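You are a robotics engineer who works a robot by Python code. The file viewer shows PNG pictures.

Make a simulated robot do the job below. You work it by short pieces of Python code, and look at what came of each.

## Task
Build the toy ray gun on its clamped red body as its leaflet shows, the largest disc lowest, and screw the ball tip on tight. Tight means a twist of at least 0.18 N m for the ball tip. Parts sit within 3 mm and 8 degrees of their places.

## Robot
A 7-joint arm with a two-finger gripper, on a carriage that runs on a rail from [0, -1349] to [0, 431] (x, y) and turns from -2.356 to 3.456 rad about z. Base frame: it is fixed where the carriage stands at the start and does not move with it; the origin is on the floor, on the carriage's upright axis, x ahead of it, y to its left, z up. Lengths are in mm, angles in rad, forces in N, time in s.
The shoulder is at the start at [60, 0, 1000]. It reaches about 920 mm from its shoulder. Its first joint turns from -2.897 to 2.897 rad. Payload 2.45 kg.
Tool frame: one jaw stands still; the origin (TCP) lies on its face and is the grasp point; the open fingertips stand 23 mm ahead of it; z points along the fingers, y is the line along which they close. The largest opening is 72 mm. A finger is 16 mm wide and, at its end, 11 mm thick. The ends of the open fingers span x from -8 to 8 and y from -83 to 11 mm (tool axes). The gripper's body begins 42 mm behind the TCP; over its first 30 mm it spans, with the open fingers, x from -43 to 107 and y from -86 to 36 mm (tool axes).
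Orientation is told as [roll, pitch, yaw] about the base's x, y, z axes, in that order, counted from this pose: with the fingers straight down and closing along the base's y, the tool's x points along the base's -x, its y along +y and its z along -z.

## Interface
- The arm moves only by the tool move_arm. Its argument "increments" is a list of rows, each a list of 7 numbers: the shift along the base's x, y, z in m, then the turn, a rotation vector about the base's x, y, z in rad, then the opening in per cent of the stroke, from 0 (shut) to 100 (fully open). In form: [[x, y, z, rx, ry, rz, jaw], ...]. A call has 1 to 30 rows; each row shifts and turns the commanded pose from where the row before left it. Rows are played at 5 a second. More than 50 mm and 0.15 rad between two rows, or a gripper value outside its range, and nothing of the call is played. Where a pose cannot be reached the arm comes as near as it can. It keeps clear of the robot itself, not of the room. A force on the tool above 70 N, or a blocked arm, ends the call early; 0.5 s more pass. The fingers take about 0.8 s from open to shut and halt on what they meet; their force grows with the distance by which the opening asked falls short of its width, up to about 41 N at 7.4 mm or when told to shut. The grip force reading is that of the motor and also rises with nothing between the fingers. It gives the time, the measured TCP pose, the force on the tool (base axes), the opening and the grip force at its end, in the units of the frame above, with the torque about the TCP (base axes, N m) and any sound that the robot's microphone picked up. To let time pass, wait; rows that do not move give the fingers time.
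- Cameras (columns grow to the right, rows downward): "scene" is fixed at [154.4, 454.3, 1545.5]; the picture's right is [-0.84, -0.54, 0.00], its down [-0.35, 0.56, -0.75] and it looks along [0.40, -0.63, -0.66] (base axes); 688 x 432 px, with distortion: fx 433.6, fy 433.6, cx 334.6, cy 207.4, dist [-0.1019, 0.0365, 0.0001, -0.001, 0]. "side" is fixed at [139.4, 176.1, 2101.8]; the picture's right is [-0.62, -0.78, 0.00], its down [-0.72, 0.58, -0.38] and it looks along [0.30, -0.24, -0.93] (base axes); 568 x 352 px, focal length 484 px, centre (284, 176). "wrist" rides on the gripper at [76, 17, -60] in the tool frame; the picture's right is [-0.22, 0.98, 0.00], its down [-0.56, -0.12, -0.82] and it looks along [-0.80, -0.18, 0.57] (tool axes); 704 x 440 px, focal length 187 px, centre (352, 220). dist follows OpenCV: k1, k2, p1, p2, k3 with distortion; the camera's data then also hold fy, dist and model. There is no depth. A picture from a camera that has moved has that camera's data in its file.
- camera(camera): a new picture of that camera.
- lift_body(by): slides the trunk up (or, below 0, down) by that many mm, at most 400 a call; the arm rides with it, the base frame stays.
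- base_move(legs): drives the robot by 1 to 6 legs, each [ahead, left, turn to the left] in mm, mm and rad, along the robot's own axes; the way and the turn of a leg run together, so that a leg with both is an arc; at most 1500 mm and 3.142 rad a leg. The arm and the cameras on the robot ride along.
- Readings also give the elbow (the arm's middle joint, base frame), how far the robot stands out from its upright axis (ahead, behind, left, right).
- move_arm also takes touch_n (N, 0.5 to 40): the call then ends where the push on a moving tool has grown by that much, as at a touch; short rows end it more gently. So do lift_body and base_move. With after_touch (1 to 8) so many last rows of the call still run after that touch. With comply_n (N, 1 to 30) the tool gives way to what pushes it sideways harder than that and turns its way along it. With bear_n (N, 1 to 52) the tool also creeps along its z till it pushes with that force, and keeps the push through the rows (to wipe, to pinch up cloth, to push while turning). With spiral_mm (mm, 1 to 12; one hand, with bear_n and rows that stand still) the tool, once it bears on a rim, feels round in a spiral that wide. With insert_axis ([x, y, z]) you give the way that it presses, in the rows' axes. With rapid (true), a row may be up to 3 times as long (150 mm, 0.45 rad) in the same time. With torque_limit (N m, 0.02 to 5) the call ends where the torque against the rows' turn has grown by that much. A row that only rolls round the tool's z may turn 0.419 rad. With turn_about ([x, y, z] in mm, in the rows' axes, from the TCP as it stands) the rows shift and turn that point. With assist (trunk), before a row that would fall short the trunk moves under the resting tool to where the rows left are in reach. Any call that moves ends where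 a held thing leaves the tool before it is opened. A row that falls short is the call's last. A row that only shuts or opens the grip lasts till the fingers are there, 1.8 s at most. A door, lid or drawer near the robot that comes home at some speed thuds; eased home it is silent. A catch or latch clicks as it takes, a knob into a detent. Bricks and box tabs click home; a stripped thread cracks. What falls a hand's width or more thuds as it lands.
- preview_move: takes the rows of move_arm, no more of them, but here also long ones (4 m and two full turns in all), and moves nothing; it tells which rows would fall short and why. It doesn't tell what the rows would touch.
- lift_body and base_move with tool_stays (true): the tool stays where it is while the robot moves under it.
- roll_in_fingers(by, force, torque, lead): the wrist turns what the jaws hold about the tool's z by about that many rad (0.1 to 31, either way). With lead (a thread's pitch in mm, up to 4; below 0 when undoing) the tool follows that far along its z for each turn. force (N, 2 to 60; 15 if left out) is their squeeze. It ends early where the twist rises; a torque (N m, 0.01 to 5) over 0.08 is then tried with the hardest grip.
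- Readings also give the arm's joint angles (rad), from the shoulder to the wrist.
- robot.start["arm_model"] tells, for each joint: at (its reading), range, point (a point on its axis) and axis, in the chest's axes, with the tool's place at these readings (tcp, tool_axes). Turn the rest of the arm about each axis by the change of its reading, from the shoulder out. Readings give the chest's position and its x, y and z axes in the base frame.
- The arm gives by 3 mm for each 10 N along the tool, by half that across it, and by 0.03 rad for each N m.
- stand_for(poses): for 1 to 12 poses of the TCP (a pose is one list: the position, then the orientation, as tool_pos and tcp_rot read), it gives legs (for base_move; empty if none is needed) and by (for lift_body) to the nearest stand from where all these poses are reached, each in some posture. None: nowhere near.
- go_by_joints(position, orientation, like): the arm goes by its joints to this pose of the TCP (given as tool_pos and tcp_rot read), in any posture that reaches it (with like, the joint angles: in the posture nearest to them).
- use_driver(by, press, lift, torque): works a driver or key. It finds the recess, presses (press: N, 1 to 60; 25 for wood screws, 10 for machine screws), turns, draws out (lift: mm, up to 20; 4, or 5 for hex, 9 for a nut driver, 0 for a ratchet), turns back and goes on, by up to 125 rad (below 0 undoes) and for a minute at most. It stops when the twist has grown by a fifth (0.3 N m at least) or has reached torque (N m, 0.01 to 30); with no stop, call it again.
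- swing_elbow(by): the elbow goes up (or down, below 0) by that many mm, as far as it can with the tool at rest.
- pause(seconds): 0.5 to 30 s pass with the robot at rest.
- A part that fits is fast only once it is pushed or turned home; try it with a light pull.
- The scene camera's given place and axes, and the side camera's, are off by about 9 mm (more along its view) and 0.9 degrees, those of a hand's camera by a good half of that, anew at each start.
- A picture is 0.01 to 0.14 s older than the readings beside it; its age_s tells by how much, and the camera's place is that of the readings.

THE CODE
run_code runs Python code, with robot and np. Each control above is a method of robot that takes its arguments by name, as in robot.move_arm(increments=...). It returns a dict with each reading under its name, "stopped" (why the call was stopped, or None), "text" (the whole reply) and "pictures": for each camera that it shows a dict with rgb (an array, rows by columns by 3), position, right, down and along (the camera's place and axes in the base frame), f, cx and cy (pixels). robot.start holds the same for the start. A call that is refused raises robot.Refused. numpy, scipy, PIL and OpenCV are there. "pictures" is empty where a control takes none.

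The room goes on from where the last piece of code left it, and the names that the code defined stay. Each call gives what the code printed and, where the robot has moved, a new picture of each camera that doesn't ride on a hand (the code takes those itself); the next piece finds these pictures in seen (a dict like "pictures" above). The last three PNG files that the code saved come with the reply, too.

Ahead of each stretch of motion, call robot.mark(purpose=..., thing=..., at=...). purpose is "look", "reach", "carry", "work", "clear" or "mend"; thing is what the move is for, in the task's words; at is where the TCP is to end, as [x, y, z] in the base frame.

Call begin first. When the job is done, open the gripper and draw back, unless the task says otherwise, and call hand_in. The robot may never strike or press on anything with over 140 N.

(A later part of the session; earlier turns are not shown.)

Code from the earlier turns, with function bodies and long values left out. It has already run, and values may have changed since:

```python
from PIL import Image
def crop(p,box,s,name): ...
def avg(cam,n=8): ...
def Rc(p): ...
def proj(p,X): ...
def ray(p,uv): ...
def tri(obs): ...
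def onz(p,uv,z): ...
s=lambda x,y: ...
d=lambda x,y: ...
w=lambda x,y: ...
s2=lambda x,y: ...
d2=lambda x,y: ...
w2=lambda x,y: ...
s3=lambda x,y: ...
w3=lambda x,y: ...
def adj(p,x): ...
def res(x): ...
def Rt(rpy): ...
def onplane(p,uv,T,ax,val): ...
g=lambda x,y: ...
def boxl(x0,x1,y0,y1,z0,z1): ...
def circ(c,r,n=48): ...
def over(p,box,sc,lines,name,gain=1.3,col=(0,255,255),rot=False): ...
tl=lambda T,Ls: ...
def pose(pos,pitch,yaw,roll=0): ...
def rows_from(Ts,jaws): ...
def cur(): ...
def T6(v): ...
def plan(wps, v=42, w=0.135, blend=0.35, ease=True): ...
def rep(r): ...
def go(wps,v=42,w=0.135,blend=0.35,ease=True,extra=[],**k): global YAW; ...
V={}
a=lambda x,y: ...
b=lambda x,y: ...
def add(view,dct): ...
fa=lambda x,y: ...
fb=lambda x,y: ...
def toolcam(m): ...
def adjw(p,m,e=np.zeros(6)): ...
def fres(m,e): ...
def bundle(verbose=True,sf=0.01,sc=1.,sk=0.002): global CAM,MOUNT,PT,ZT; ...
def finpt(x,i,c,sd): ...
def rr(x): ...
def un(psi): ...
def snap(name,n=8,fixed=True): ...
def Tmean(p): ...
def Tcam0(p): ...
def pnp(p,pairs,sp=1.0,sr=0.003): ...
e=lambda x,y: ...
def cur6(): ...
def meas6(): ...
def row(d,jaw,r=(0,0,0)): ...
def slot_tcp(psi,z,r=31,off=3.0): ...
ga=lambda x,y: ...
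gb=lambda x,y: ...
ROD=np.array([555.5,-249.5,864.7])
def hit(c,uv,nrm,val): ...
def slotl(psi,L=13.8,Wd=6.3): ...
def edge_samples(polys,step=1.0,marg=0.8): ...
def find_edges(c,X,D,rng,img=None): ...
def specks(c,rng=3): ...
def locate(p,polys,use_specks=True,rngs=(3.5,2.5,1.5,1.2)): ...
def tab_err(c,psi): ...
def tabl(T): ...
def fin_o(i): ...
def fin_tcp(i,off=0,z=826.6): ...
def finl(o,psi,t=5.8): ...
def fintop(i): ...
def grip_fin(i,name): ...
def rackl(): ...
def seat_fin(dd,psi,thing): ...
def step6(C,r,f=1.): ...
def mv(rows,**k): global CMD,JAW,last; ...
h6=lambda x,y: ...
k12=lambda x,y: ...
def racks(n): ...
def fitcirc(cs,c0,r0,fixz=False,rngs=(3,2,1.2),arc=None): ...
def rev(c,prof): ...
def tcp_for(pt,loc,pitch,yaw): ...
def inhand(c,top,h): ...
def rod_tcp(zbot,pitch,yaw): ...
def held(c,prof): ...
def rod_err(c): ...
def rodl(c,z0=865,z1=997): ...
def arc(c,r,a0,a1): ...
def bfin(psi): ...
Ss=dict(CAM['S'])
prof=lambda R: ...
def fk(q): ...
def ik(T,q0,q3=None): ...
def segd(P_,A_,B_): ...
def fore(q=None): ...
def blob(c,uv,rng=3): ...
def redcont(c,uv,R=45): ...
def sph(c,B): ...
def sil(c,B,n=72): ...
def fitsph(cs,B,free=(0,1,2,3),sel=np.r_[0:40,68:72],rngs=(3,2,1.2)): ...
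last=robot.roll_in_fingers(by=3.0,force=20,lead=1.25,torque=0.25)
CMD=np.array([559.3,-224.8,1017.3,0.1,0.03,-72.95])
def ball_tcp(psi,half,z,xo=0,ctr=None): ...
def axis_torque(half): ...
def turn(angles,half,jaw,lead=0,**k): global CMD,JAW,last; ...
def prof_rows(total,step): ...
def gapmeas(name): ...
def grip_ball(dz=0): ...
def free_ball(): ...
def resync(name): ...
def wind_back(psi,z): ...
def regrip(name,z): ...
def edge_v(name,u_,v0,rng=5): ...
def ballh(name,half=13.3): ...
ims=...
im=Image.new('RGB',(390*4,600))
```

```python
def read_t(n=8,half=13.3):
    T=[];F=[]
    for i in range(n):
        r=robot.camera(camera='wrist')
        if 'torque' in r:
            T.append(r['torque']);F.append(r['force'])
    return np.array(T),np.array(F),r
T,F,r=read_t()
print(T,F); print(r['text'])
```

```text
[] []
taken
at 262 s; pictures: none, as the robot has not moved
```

```python
robot.mark(purpose='work',thing='ball tip',at=[548.,-238.,1012.])
n=un(CMD[5])[1]
mv([row(-0.3*n,0),row([0,0,0],0),row([0,0,0],0)])
print(last['text'])
axis_torque(13.0)
```

```text
{'stopped': None, 'clock': 262.7, 'tool_pos': [547.0, -239.5, 1013.1], 'tcp_rot': [0.0, -0.001, 0.756], 'force': [1.4, -1.4, -0.2], 'torque': [0.01, 0.0, -0.07], 'finger_gap': 25.5, 'grip_force': 39.1, 'joint angles': [0.559, 0.552, 0.152, 1.557, -0.429, 1.223, -1.473]}
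  > mean force: [0.17, -0.35, 0.52]
  > joints allow a turn about the tool's z of: [6.283, -1.745]
  cmd [ 547.35 -238.08 1011.98    0.      0.     42.91] meas-cmd [-0.35 -1.42  1.12  0.   -0.06  0.4 ]
clock: 262.7
tool_pos: [547.0, -239.5, 1013.1]
tcp_rot: [0.0, -0.001, 0.756]
force: [1.4, -1.4, -0.2]
mean force: [0.17, -0.35, 0.52]
torque: [0.01, 0.0, -0.07]
finger_gap: 25.5
grip_force: 39.1
joint angles: [0.559, 0.552, 0.152, 1.557, -0.429, 1.223, -1.473]
elbow: [272.4, -123.4, 1328.2]
joints allow a turn about the tool's z of: [6.283, -1.745]
trunk travel left (down, up): [-483.0, 107.0]
robot x, y, heading: [-0.8, 0.5, -0.001]
stands out: [616.0, 228.0, 641.0, 1559.0]
chest position: [-0.3, -0.1, 999.9]
chest axes: [[1.0, 0.0, 0.0], [0.0, 1.0, 0.0], [0.0, 0.0, 1.0]]
  axis torque -0.071  F(out,side,z) 0.1 -2.0 -0.2
at 263 s; pictures: scene, side
```

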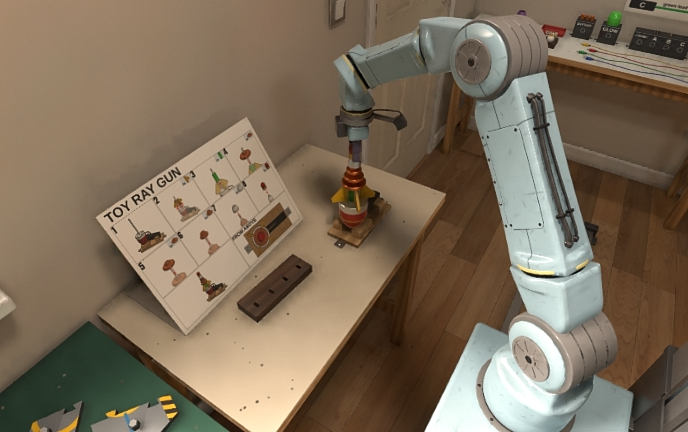

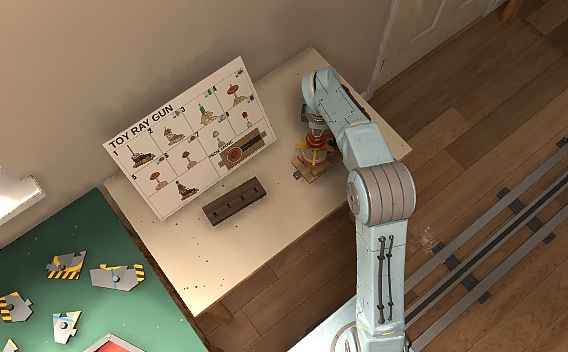

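```python
t=turn([-0.01]+[-0.02]*6,13.0,0,1.25,torque_limit=0.28)
print(last['text'])
```

```text
{'stopped': 'stopped in row 5: the torque grew by the amount asked; the commanded pose is now the measured one', 'clock': 264.5, 'tool_pos': [546.8, -238.4, 1013.7], 'tcp_rot': [0.001, -0.001, 0.695], 'force': [1.8, -1.0, -1.4], 'torque': [0.25, 0.25, -0.07], 'finger_gap': 25.5, 'grip_force': 38.7, 'joint angles': [0.548, 0.552, 0.138, 1.555, -0.421, 1.223, -1.422]}
  > joints allow a turn about the tool's z of: [6.283, -1.92]
  > stopped in row 5: the torque grew by the amount asked; the commanded pose is now the measured one
  cmd [ 547.87 -237.62 1011.96    0.      0.     39.82] meas-cmd [-1.07 -0.78  1.74  0.06 -0.06  0.  ]
  axis torque -0.080  F(out,side,z) 0.7 -1.9 -1.4
clock: 264.5
tool_pos: [546.8, -238.4, 1013.7]
tcp_rot: [0.001, -0.001, 0.695]
force: [1.8, -1.0, -1.4]
torque: [0.25, 0.25, -0.07]
finger_gap: 25.5
grip_force: 38.7
joint angles: [0.548, 0.552, 0.138, 1.555, -0.421, 1.223, -1.422]
elbow: [273.7, -123.4, 1325.7]
joints allow a turn about the tool's z of: [6.283, -1.92]
trunk travel left (down, up): [-483.0, 107.0]
robot x, y, heading: [-0.8, 0.5, -0.001]
stands out: [614.0, 228.0, 641.0, 1559.0]
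chest position: [-0.3, -0.1, 999.9]
chest axes: [[1.0, 0.0, 0.0], [0.0, 1.0, 0.0], [0.0, 0.0, 1.0]]
stopped in row 5: the torque grew by the amount asked; the commanded pose is now the measured one
at 264 s; pictures: scene, side
```

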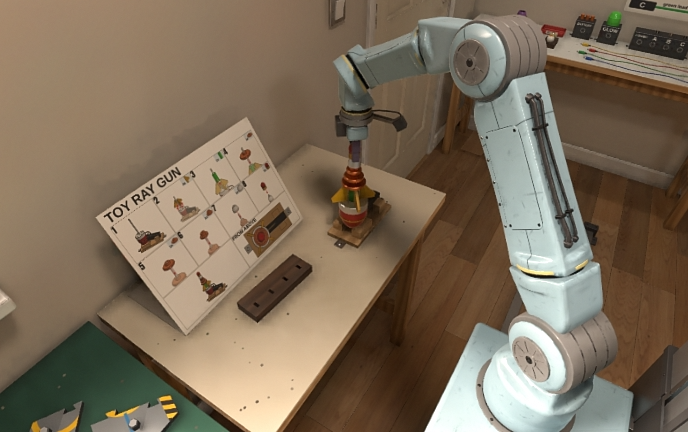

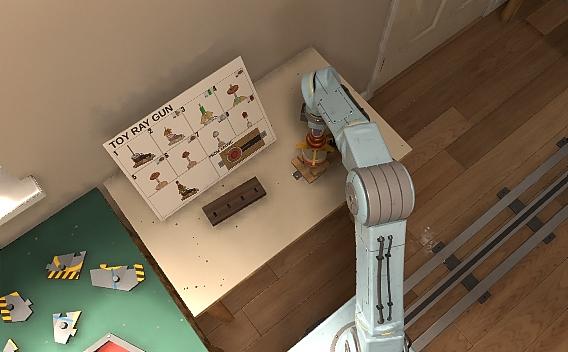

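```python
t=turn([-0.008,-0.008,0,0],13.0,0,0)
print(last['text'])
```

```text
{'stopped': None, 'clock': 265.3, 'tool_pos': [546.8, -238.4, 1013.7], 'tcp_rot': [0.001, 0.0, 0.693], 'force': [-0.3, 1.2, 0.1], 'torque': [-0.25, -0.29, 0.16], 'finger_gap': 25.5, 'grip_force': 38.6, 'joint angles': [0.546, 0.552, 0.138, 1.555, -0.421, 1.225, -1.419]}
  > mean force: [0.11, -0.25, 0.77]
  > joints allow a turn about the tool's z of: [6.283, -1.92]
  cmd [ 548.04 -237.48 1011.96    0.      0.     38.9 ] meas-cmd [-1.24 -0.92  1.74  0.06  0.    0.8 ]
  axis torque 0.153  F(out,side,z) 0.5 1.1 0.1
clock: 265.3
tool_pos: [546.8, -238.4, 1013.7]
tcp_rot: [0.001, 0.0, 0.693]
force: [-0.3, 1.2, 0.1]
mean force: [0.11, -0.25, 0.77]
torque: [-0.25, -0.29, 0.16]
finger_gap: 25.5
grip_force: 38.6
joint angles: [0.546, 0.552, 0.138, 1.555, -0.421, 1.225, -1.419]
elbow: [273.7, -123.4, 1325.7]
joints allow a turn about the tool's z of: [6.283, -1.92]
trunk travel left (down, up): [-483.0, 107.0]
robot x, y, heading: [-0.8, 0.5, -0.001]
stands out: [614.0, 228.0, 641.0, 1559.0]
chest position: [-0.3, -0.1, 999.9]
chest axes: [[1.0, 0.0, 0.0], [0.0, 1.0, 0.0], [0.0, 0.0, 1.0]]
at 265 s; pictures: scene, side
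```

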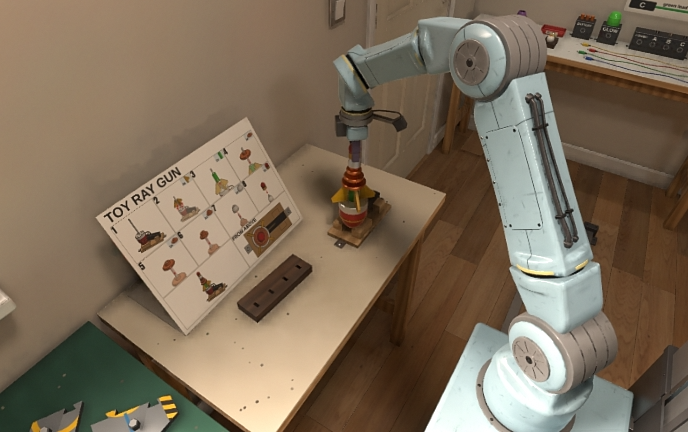

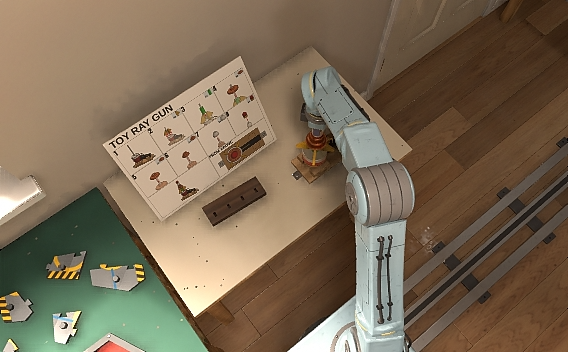

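```python
def avg_t(k=5,half=13.0):
    n=un(CMD[5])[1]; out=[]
    for i in range(k):
        r=robot.pause(seconds=0.5)
        F_=np.array(r['force']); T_=np.array(r['torque'])
        out.append([*F_,*T_,T_[2]+np.cross(n*half/1000,F_)[2],r['tcp_rot'][2]])
    out=np.array(out); print(out.round(3)); print('mean',out.mean(0).round(3)); return r
r=avg_t(4); print(r['text'])
```

```text
[[ 2.1    0.1   -0.9    0.27   0.27   0.16   0.138  0.69 ]
 [ 0.5    0.7   -1.    -0.24  -0.28   0.08   0.069  0.69 ]
 [ 1.4   -0.9    0.5    0.26   0.27   0.08   0.073  0.688]
 [-1.4    0.5   -0.1   -0.24  -0.29   0.15   0.16   0.688]]
mean [ 0.65   0.1   -0.375  0.013 -0.007  0.118  0.11   0.689]
clock: 267.4
tool_pos: [546.9, -238.3, 1013.7]
tcp_rot: [0.003, 0.001, 0.688]
force: [-1.4, 0.5, -0.1]
mean force: [0.27, -0.05, 0.53]
torque: [-0.24, -0.29, 0.15]
finger_gap: 25.5
grip_force: 38.9
joint angles: [0.546, 0.552, 0.136, 1.555, -0.419, 1.225, -1.415]
elbow: [273.7, -123.4, 1325.7]
trunk travel left (down, up): [-483.0, 107.0]
robot x, y, heading: [-0.8, 0.5, -0.001]
stands out: [614.0, 228.0, 641.0, 1559.0]
chest position: [-0.3, -0.1, 999.9]
chest axes: [[1.0, 0.0, 0.0], [0.0, 1.0, 0.0], [0.0, 0.0, 1.0]]
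at 267 s; pictures: scene, side
```

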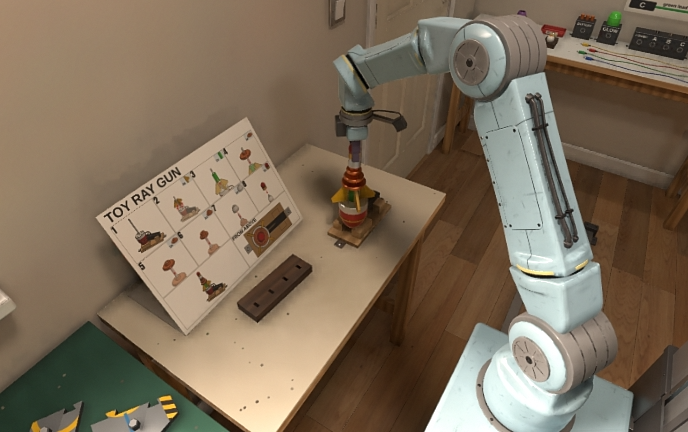

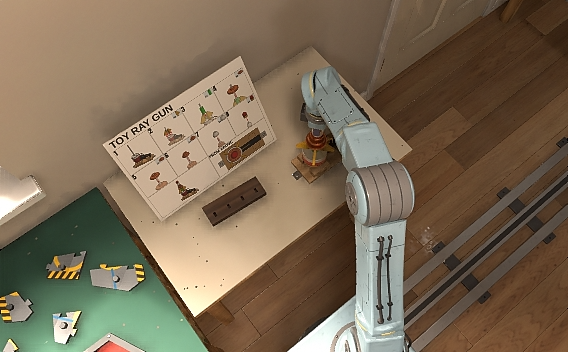

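```python
t=turn([-0.01,-0.01,0],13.0,0,0)
print(last['text'])
```

```text
{'stopped': None, 'clock': 268.0, 'tool_pos': [547.0, -238.2, 1013.7], 'tcp_rot': [0.0, 0.001, 0.674], 'force': [2.6, -1.0, -0.5], 'torque': [0.2, 0.17, 0.2], 'finger_gap': 25.5, 'grip_force': 38.7, 'joint angles': [0.545, 0.55, 0.133, 1.555, -0.417, 1.223, -1.401]}
  > joints allow a turn about the tool's z of: [6.283, -1.92]
  cmd [ 548.24 -237.32 1011.96    0.      0.     37.76] meas-cmd [-1.24 -0.88  1.74  0.    0.06  0.86]
  axis torque 0.181  F(out,side,z) 1.4 -2.4 -0.5
clock: 268.0
tool_pos: [547.0, -238.2, 1013.7]
tcp_rot: [0.0, 0.001, 0.674]
force: [2.6, -1.0, -0.5]
torque: [0.2, 0.17, 0.2]
finger_gap: 25.5
grip_force: 38.7
joint angles: [0.545, 0.55, 0.133, 1.555, -0.417, 1.223, -1.401]
elbow: [273.8, -122.2, 1326.3]
joints allow a turn about the tool's z of: [6.283, -1.92]
trunk travel left (down, up): [-483.0, 107.0]
robot x, y, heading: [-0.8, 0.5, -0.001]
stands out: [613.0, 228.0, 641.0, 1559.0]
chest position: [-0.3, -0.1, 999.9]
chest axes: [[1.0, 0.0, 0.0], [0.0, 1.0, 0.0], [0.0, 0.0, 1.0]]
at 268 s; pictures: scene, side
```

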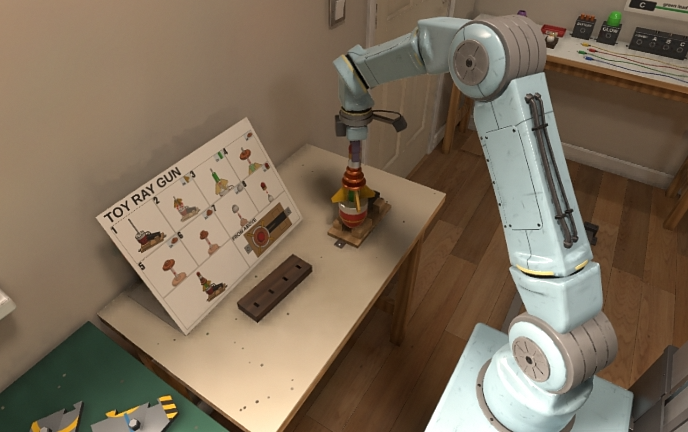

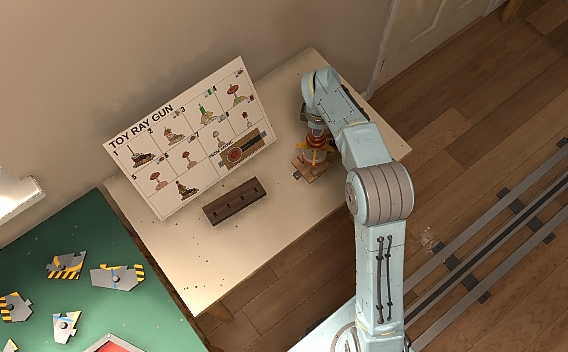

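```python
log=[]
for i in range(4):
    t=turn([-0.02,-0.02],13.0,0,0)
    log.append((last['tcp_rot'][2],t,last['torque']))
    if t>0.28 or last['stopped'] or 'crack' in last['text']: break
print(log); print(last['text'])
```

```text
{'stopped': None, 'clock': 268.7, 'tool_pos': [548.3, -238.8, 1013.6], 'tcp_rot': [0.001, 0.0, 0.636], 'force': [-1.4, 2.1, 0.4], 'torque': [-0.35, -0.23, 0.35], 'finger_gap': 25.5, 'grip_force': 38.8, 'joint angles': [0.538, 0.552, 0.124, 1.555, -0.412, 1.225, -1.368]}
  > joints allow a turn about the tool's z of: [6.283, -1.92]
  cmd [ 548.66 -237.01 1011.96    0.      0.     35.47] meas-cmd [-0.36 -1.79  1.64  0.06  0.    0.97]
  axis torque 0.349  F(out,side,z) 0.1 2.5 0.4
[(0.636, np.float64(0.34898312226974865), [-0.35, -0.23, 0.35])]
clock: 268.7
tool_pos: [548.3, -238.8, 1013.6]
tcp_rot: [0.001, 0.0, 0.636]
force: [-1.4, 2.1, 0.4]
torque: [-0.35, -0.23, 0.35]
finger_gap: 25.5
grip_force: 38.8
joint angles: [0.538, 0.552, 0.124, 1.555, -0.412, 1.225, -1.368]
elbow: [272.5, -119.7, 1327.1]
joints allow a turn about the tool's z of: [6.283, -1.92]
trunk travel left (down, up): [-483.0, 107.0]
robot x, y, heading: [-0.8, 0.5, -0.001]
stands out: [612.0, 228.0, 641.0, 1559.0]
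chest position: [-0.2, -0.1, 999.9]
chest axes: [[1.0, 0.0, -0.0001], [0.0, 1.0, 0.0], [0.0001, 0.0, 1.0]]
at 269 s; pictures: scene, side
```

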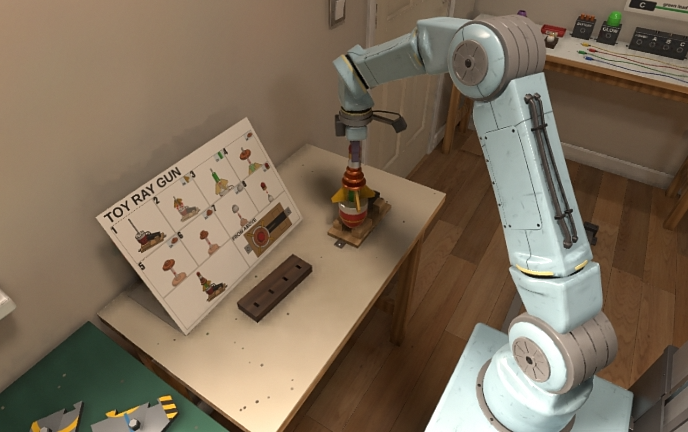

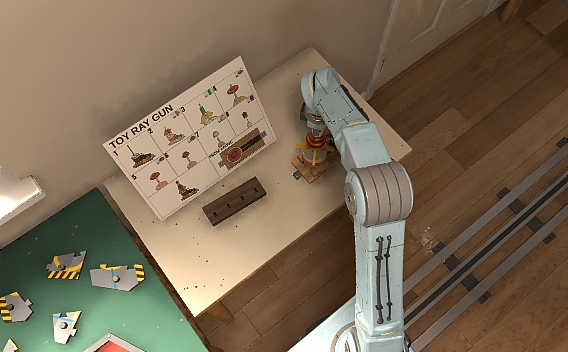

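```python
r=avg_t(4); print(r['text'])
snap('w75')
from PIL import Image
im=robot.camera(camera='wrist')['pictures']['wrist']['rgb']
Image.fromarray(np.asarray(im,dtype=np.uint8)).crop((250,20,450,250)).resize((800,920),Image.LANCZOS).save('w75c.png')
```

```text
[[ 3.6   -0.8   -0.1    0.2    0.11   0.03  -0.002  0.631]
 [ 1.6   -0.3    0.4    0.36   0.25   0.22   0.205  0.631]
 [-2.4    1.7    2.    -0.21  -0.13   0.3    0.313  0.628]
 [ 0.6    1.3    0.4   -0.34  -0.28   0.1    0.084  0.628]]
mean [ 0.85   0.475  0.675  0.003 -0.013  0.162  0.15   0.63 ]
clock: 270.7
tool_pos: [548.4, -238.7, 1013.5]
tcp_rot: [0.0, 0.001, 0.628]
force: [0.6, 1.3, 0.4]
mean force: [1.66, 0.59, 0.51]
torque: [-0.34, -0.28, 0.1]
finger_gap: 25.5
grip_force: 39.4
joint angles: [0.536, 0.55, 0.122, 1.555, -0.41, 1.223, -1.361]
elbow: [272.5, -119.7, 1327.1]
trunk travel left (down, up): [-483.0, 107.0]
robot x, y, heading: [-0.8, 0.5, -0.001]
stands out: [612.0, 228.0, 641.0, 1559.0]
chest position: [-0.2, 0.0, 999.9]
chest axes: [[1.0, 0.0, -0.0001], [0.0, 1.0, -0.0001], [0.0001, 0.0001, 1.0]]
cam-derived [ 548.31 -239.15 1013.26] [ 0.06 -0.05 36.18]
at 271 s; pictures: scene, side, w75c.png
```

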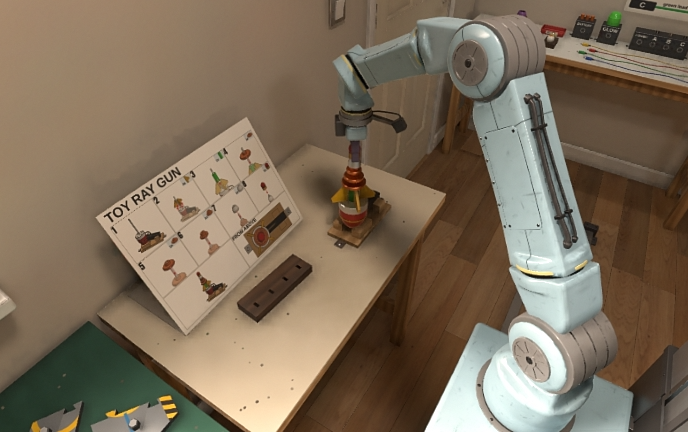

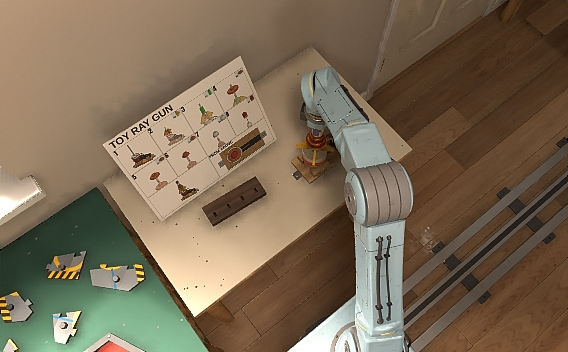

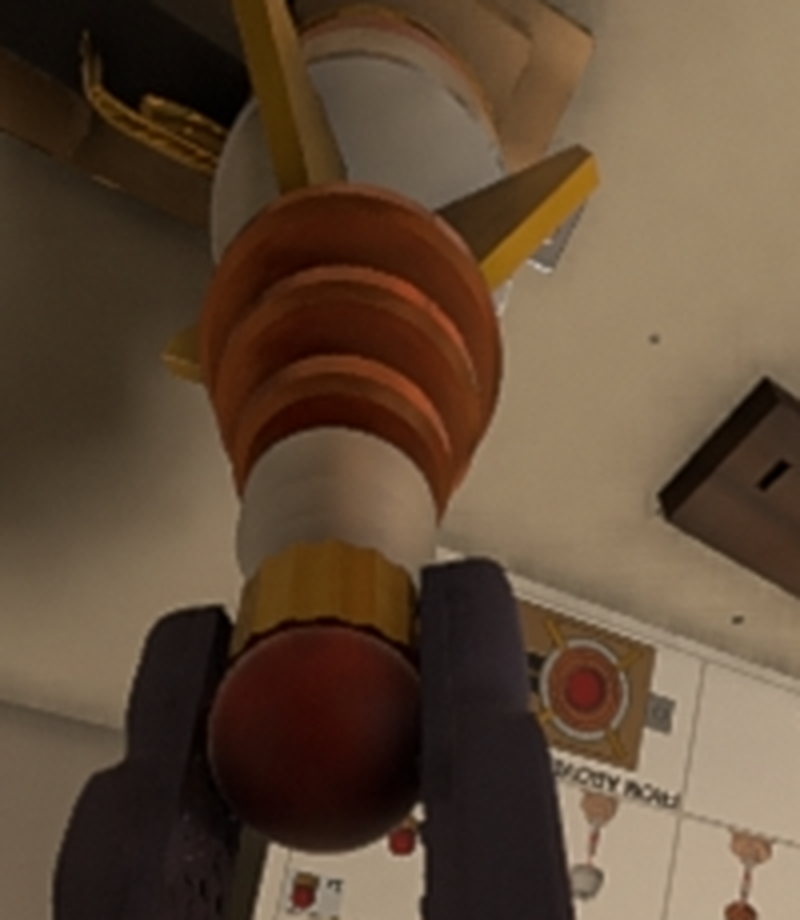

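```python
import io,contextlib
LOG=[]
def creep(k,step=0.012,stop=0.33):
    for i in range(k):
        with contextlib.redirect_stdout(io.StringIO()):
            t=turn([-step],13.0,0,0)
        LOG.append([last['clock'],np.radians(CMD[5]),last['tcp_rot'][2],t,*last['torque'],*last['force'],last['finger_gap']])
        if last['stopped'] or 'crack' in last['text'] or 'sound' in last['text']: print(last['text']); break
        if len(LOG)>=4 and np.mean([l[3] for l in LOG[-4:]])>stop: break
    np.set_printoptions(linewidth=200,suppress=True)
    print(np.array(LOG).round(3))
creep(8)
print(np.mean([l[3] for l in LOG]))
```

```text
[[271.2     0.607   0.622   0.177  -0.2    -0.23    0.19    1.1     0.2    -0.6    25.5  ]
 [271.6     0.595   0.609   0.353   0.3     0.22    0.36    1.     -0.5     0.     25.5  ]
 [272.1     0.583   0.601   0.344  -0.2    -0.17    0.34   -0.2    -0.3    -0.8    25.5  ]
 [272.6     0.571   0.587   0.412   0.1     0.15    0.41   -0.9     1.1     1.8    25.5  ]
 [273.1     0.559   0.574   0.342   0.09   -0.03    0.35    2.2    -2.3     0.8    25.5  ]]
0.32553840391606353
at 273 s; pictures: scene, side
```

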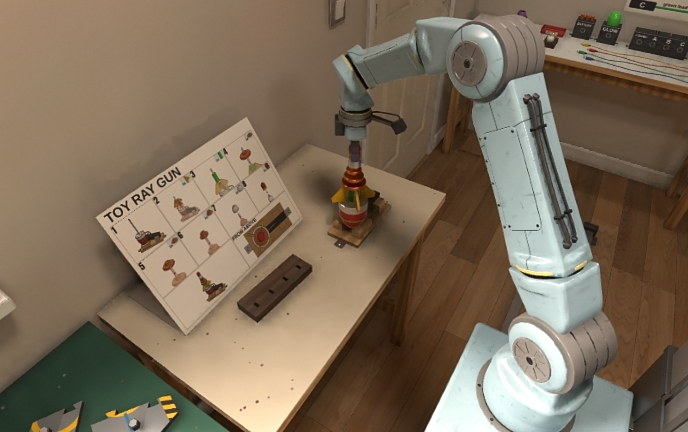

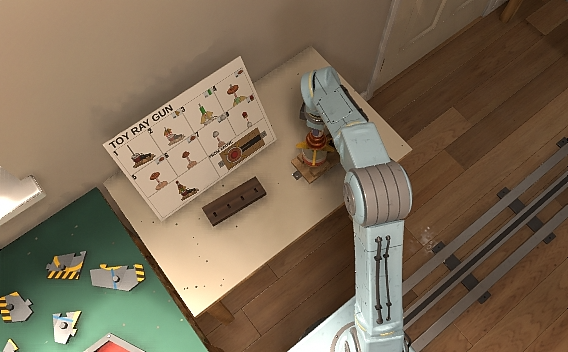

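```python
u,n=un(CMD[5]); print(u,n)
campos=np.array(robot.camera(camera='wrist')['pictures']['wrist']['position']); tp=np.array(last['tool_pos'])
b=-u if (campos-tp)@u<0 else u
print('back dir',b,campos-tp)
end=tp+4.6*n+b*80+[0,0,8]
robot.mark(purpose='clear',thing='ball tip',at=[float(v) for v in end])
rows=[row(0.5*n,44),row(4.1*n,56),row(b*6+[0,0,1],64),row(b*16+[0,0,1],76),row(b*22+[0,0,2],90),row(b*22+[0,0,2],100),row(b*14+[0,0,2],100)]
mv(rows)
print(last['text'])
snap('w76')
P=robot.camera(camera='wrist')['pictures']['wrist']
ims=[np.asarray(robot.camera(camera='wrist')['pictures']['wrist']['rgb'],float) for _ in range(8)]
im=np.mean(ims,0)
def pj(p):
    d=np.array(p)-P['position']; z=d@P['along']; return np.array([P['cx']+P['f']*(d@P['right'])/z,P['cy']+P['f']*(d@P['down'])/z])
c=pj([555.5,-249.5,960]); print(c)
box=(int(c[0]-70),int(c[1]-100),int(c[0]+70),int(c[1]+70))
Image.fromarray(np.clip(im*1.5,0,255).astype(np.uint8)).crop(box).resize((840,1020),Image.LANCZOS).rotate(180).save('w76c.png')
Image.fromarray(np.clip(im*1.3,0,255).astype(np.uint8)).rotate(180).save('w76f.png')
```

```text
[0.84778587 0.53033868 0.        ] [-0.53033868  0.84778587  0.        ]
back dir [-0.84778587 -0.53033868 -0.        ] [-72.4 -26.6  57.6]
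{'stopped': None, 'clock': 275.4, 'tool_pos': [477.8, -277.9, 1020.9], 'tcp_rot': [-0.002, -0.004, 0.564], 'force': [-0.2, 0.3, 0.0], 'torque': [0.0, 0.01, 0.02], 'finger_gap': 72.1, 'grip_force': 0.0, 'joint angles': [0.658, 0.447, 0.098, 1.712, -0.361, 1.152, -1.421]}
  > joints allow a turn about the tool's z of: [6.283, -2.094]
  cmd [ 479.04 -275.11 1019.96    0.      0.     32.03] meas-cmd [-1.24 -2.79  0.94 -0.11 -0.23  0.29]
clock: 275.4
tool_pos: [477.8, -277.9, 1020.9]
tcp_rot: [-0.002, -0.004, 0.564]
force: [-0.2, 0.3, 0.0]
torque: [0.0, 0.01, 0.02]
finger_gap: 72.1
grip_force: 0.0
joint angles: [0.658, 0.447, 0.098, 1.712, -0.361, 1.152, -1.421]
elbow: [228.1, -123.2, 1348.3]
joints allow a turn about the tool's z of: [6.283, -2.094]
trunk travel left (down, up): [-483.0, 107.0]
robot x, y, heading: [-0.8, 0.5, -0.001]
stands out: [541.0, 228.0, 641.0, 1559.0]
chest position: [-0.2, -0.1, 999.9]
chest axes: [[1.0, 0.0, -0.0001], [0.0, 1.0, 0.0], [0.0001, 0.0, 1.0]]
cam-derived [ 477.82 -277.52 1020.32] [-0.12 -0.23 32.28]
[351.3046472  214.01869875]
at 275 s; pictures: scene, side, w76c.png, w76f.png
```

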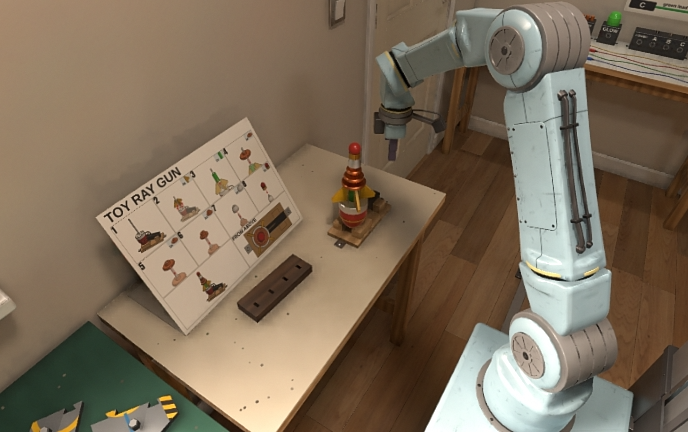

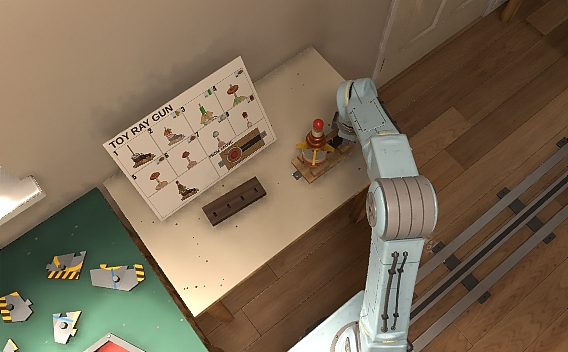

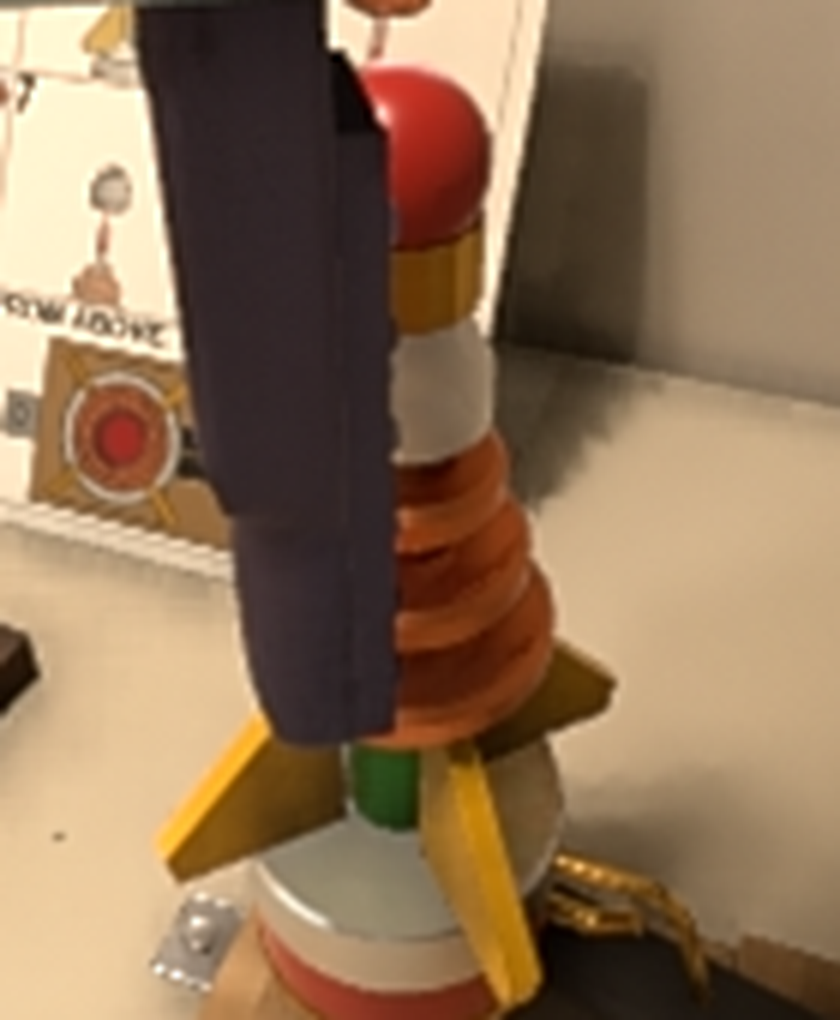

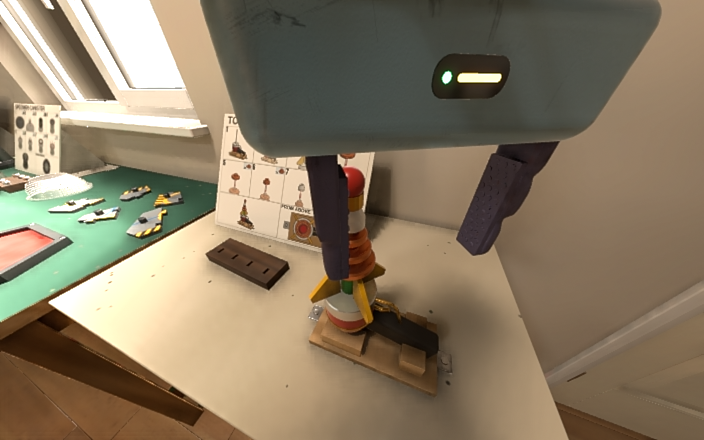

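```python
D=b*55+n*45+np.array([0,0,70.])
robot.mark(purpose='clear',thing='ball tip',at=[float(v) for v in np.array(last['tool_pos'])+D])
w=np.array([0.6,1,1,1,0.6]); w/=w.sum()
mv([row(D*k,100) for k in w])
P=robot.camera(camera='wrist')['pictures']['wrist']
im=np.mean([np.asarray(robot.camera(camera='wrist')['pictures']['wrist']['rgb'],float) for _ in range(8)],0)
c=pj([555.5,-249.5,930]); print(c)
box=(int(c[0]-60),int(c[1]-75),int(c[0]+60),int(c[1]+75))
Image.fromarray(np.clip(im*1.3,0,255).astype(np.uint8)).crop(box).resize((840,1050),Image.LANCZOS).rotate(180).save('w77c.png')
im=np.mean([np.asarray(robot.camera(camera='scene')['pictures']['scene']['rgb'],float) for _ in range(8)],0)
Image.fromarray(np.clip(im*1.2,0,255).astype(np.uint8)).crop((170,125,410,325)).resize((1200,1000),Image.LANCZOS).save('s77c.png')
im=np.mean([np.asarray(robot.camera(camera='side')['pictures']['side']['rgb'],float) for _ in range(8)],0)
Image.fromarray(np.clip(im*1.2,0,255).astype(np.uint8)).crop((205,100,365,200)).resize((1280,800),Image.LANCZOS).save('d77c.png')
```

```text
{'stopped': None, 'clock': 276.9, 'tool_pos': [406.6, -267.4, 1090.8], 'tcp_rot': [-0.004, -0.004, 0.562], 'force': [0.2, -0.4, 0.0], 'torque': [0.04, 0.02, -0.02], 'finger_gap': 72.1, 'grip_force': 0.0, 'joint angles': [0.728, 0.236, 0.084, 1.806, -0.382, 1.293, -1.56]}
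  > joints allow a turn about the tool's z of: [6.283, -1.571]
  cmd [ 408.55 -266.12 1089.96    0.      0.     32.03] meas-cmd [-1.95 -1.28  0.84 -0.23 -0.23  0.17]
[332.63244572 188.06200408]
at 277 s; pictures: scene, side, w77c.png, s77c.png, d77c.png
```

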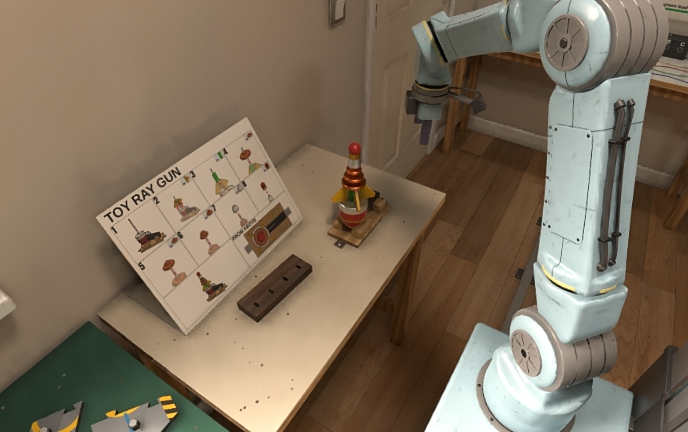

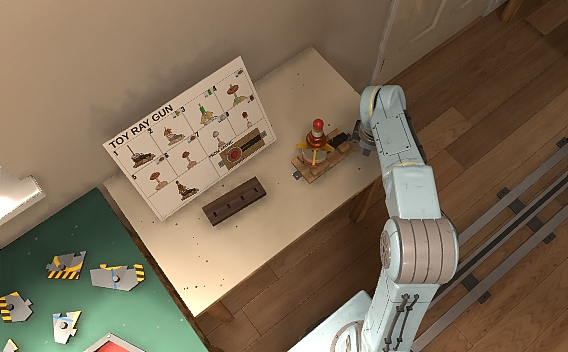

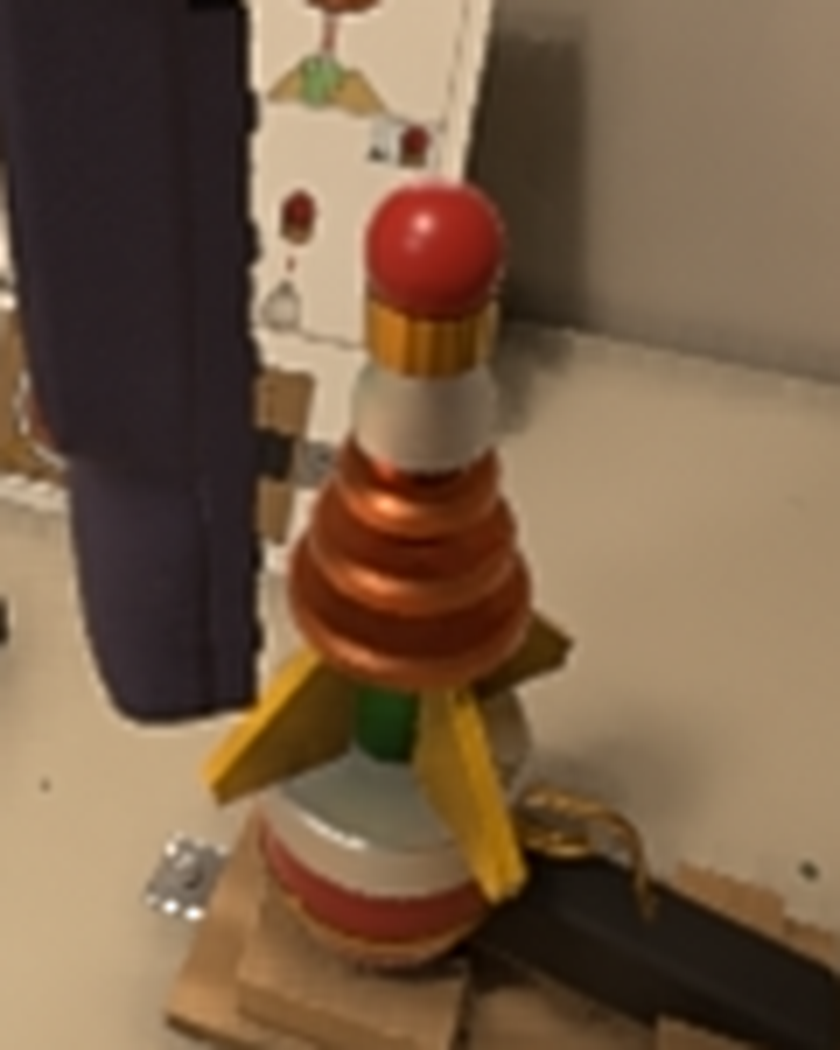

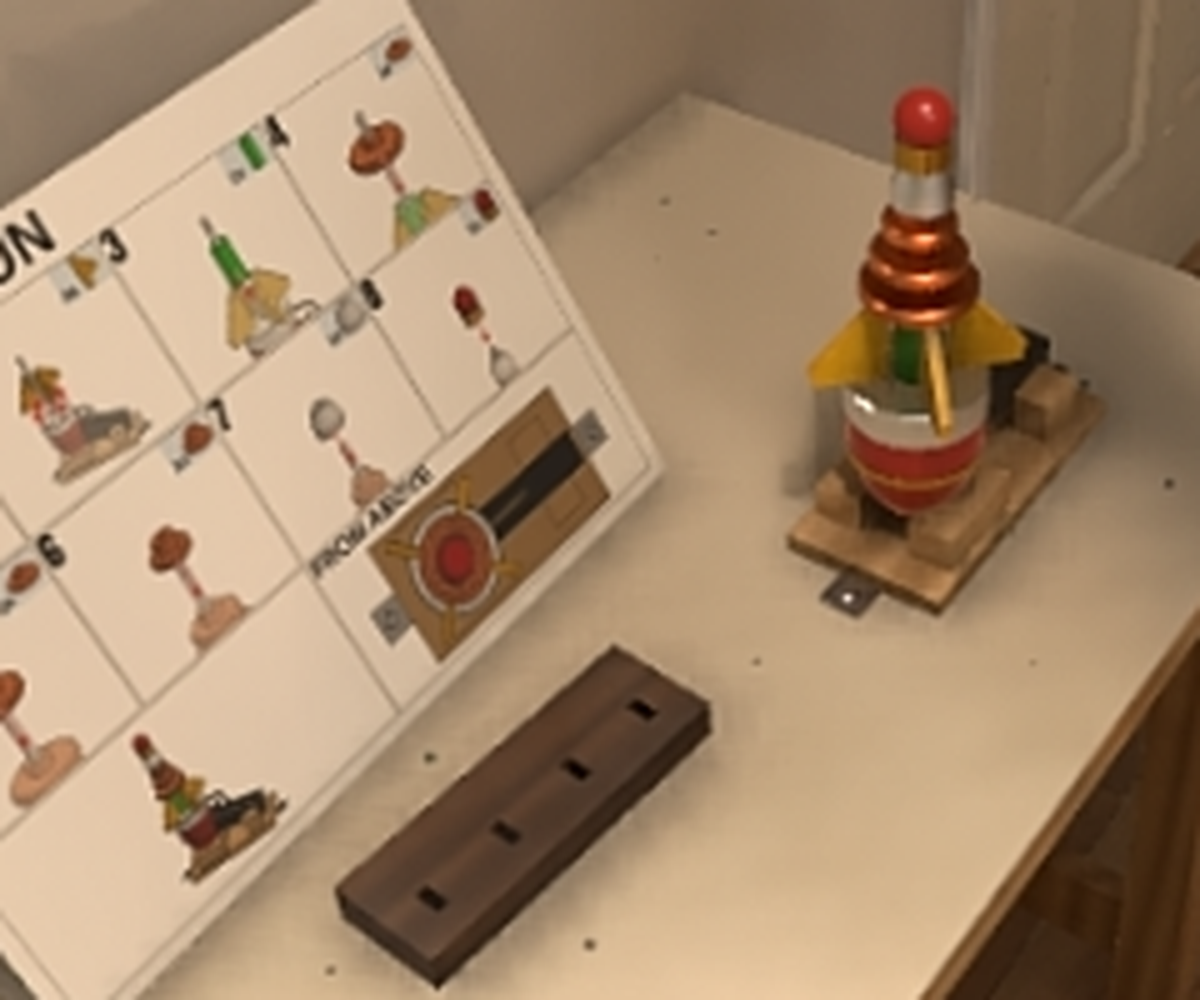

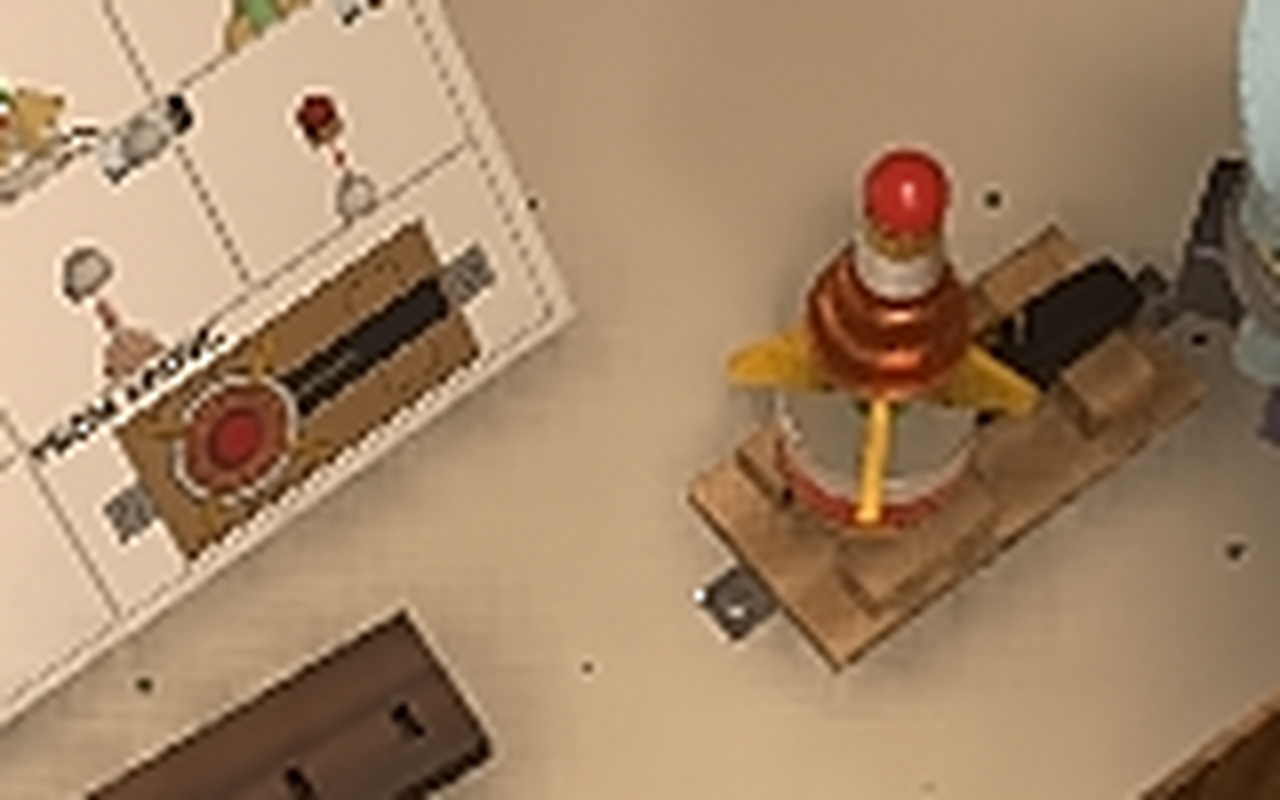

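Request:
hand_in()

```text
Handed in.
```

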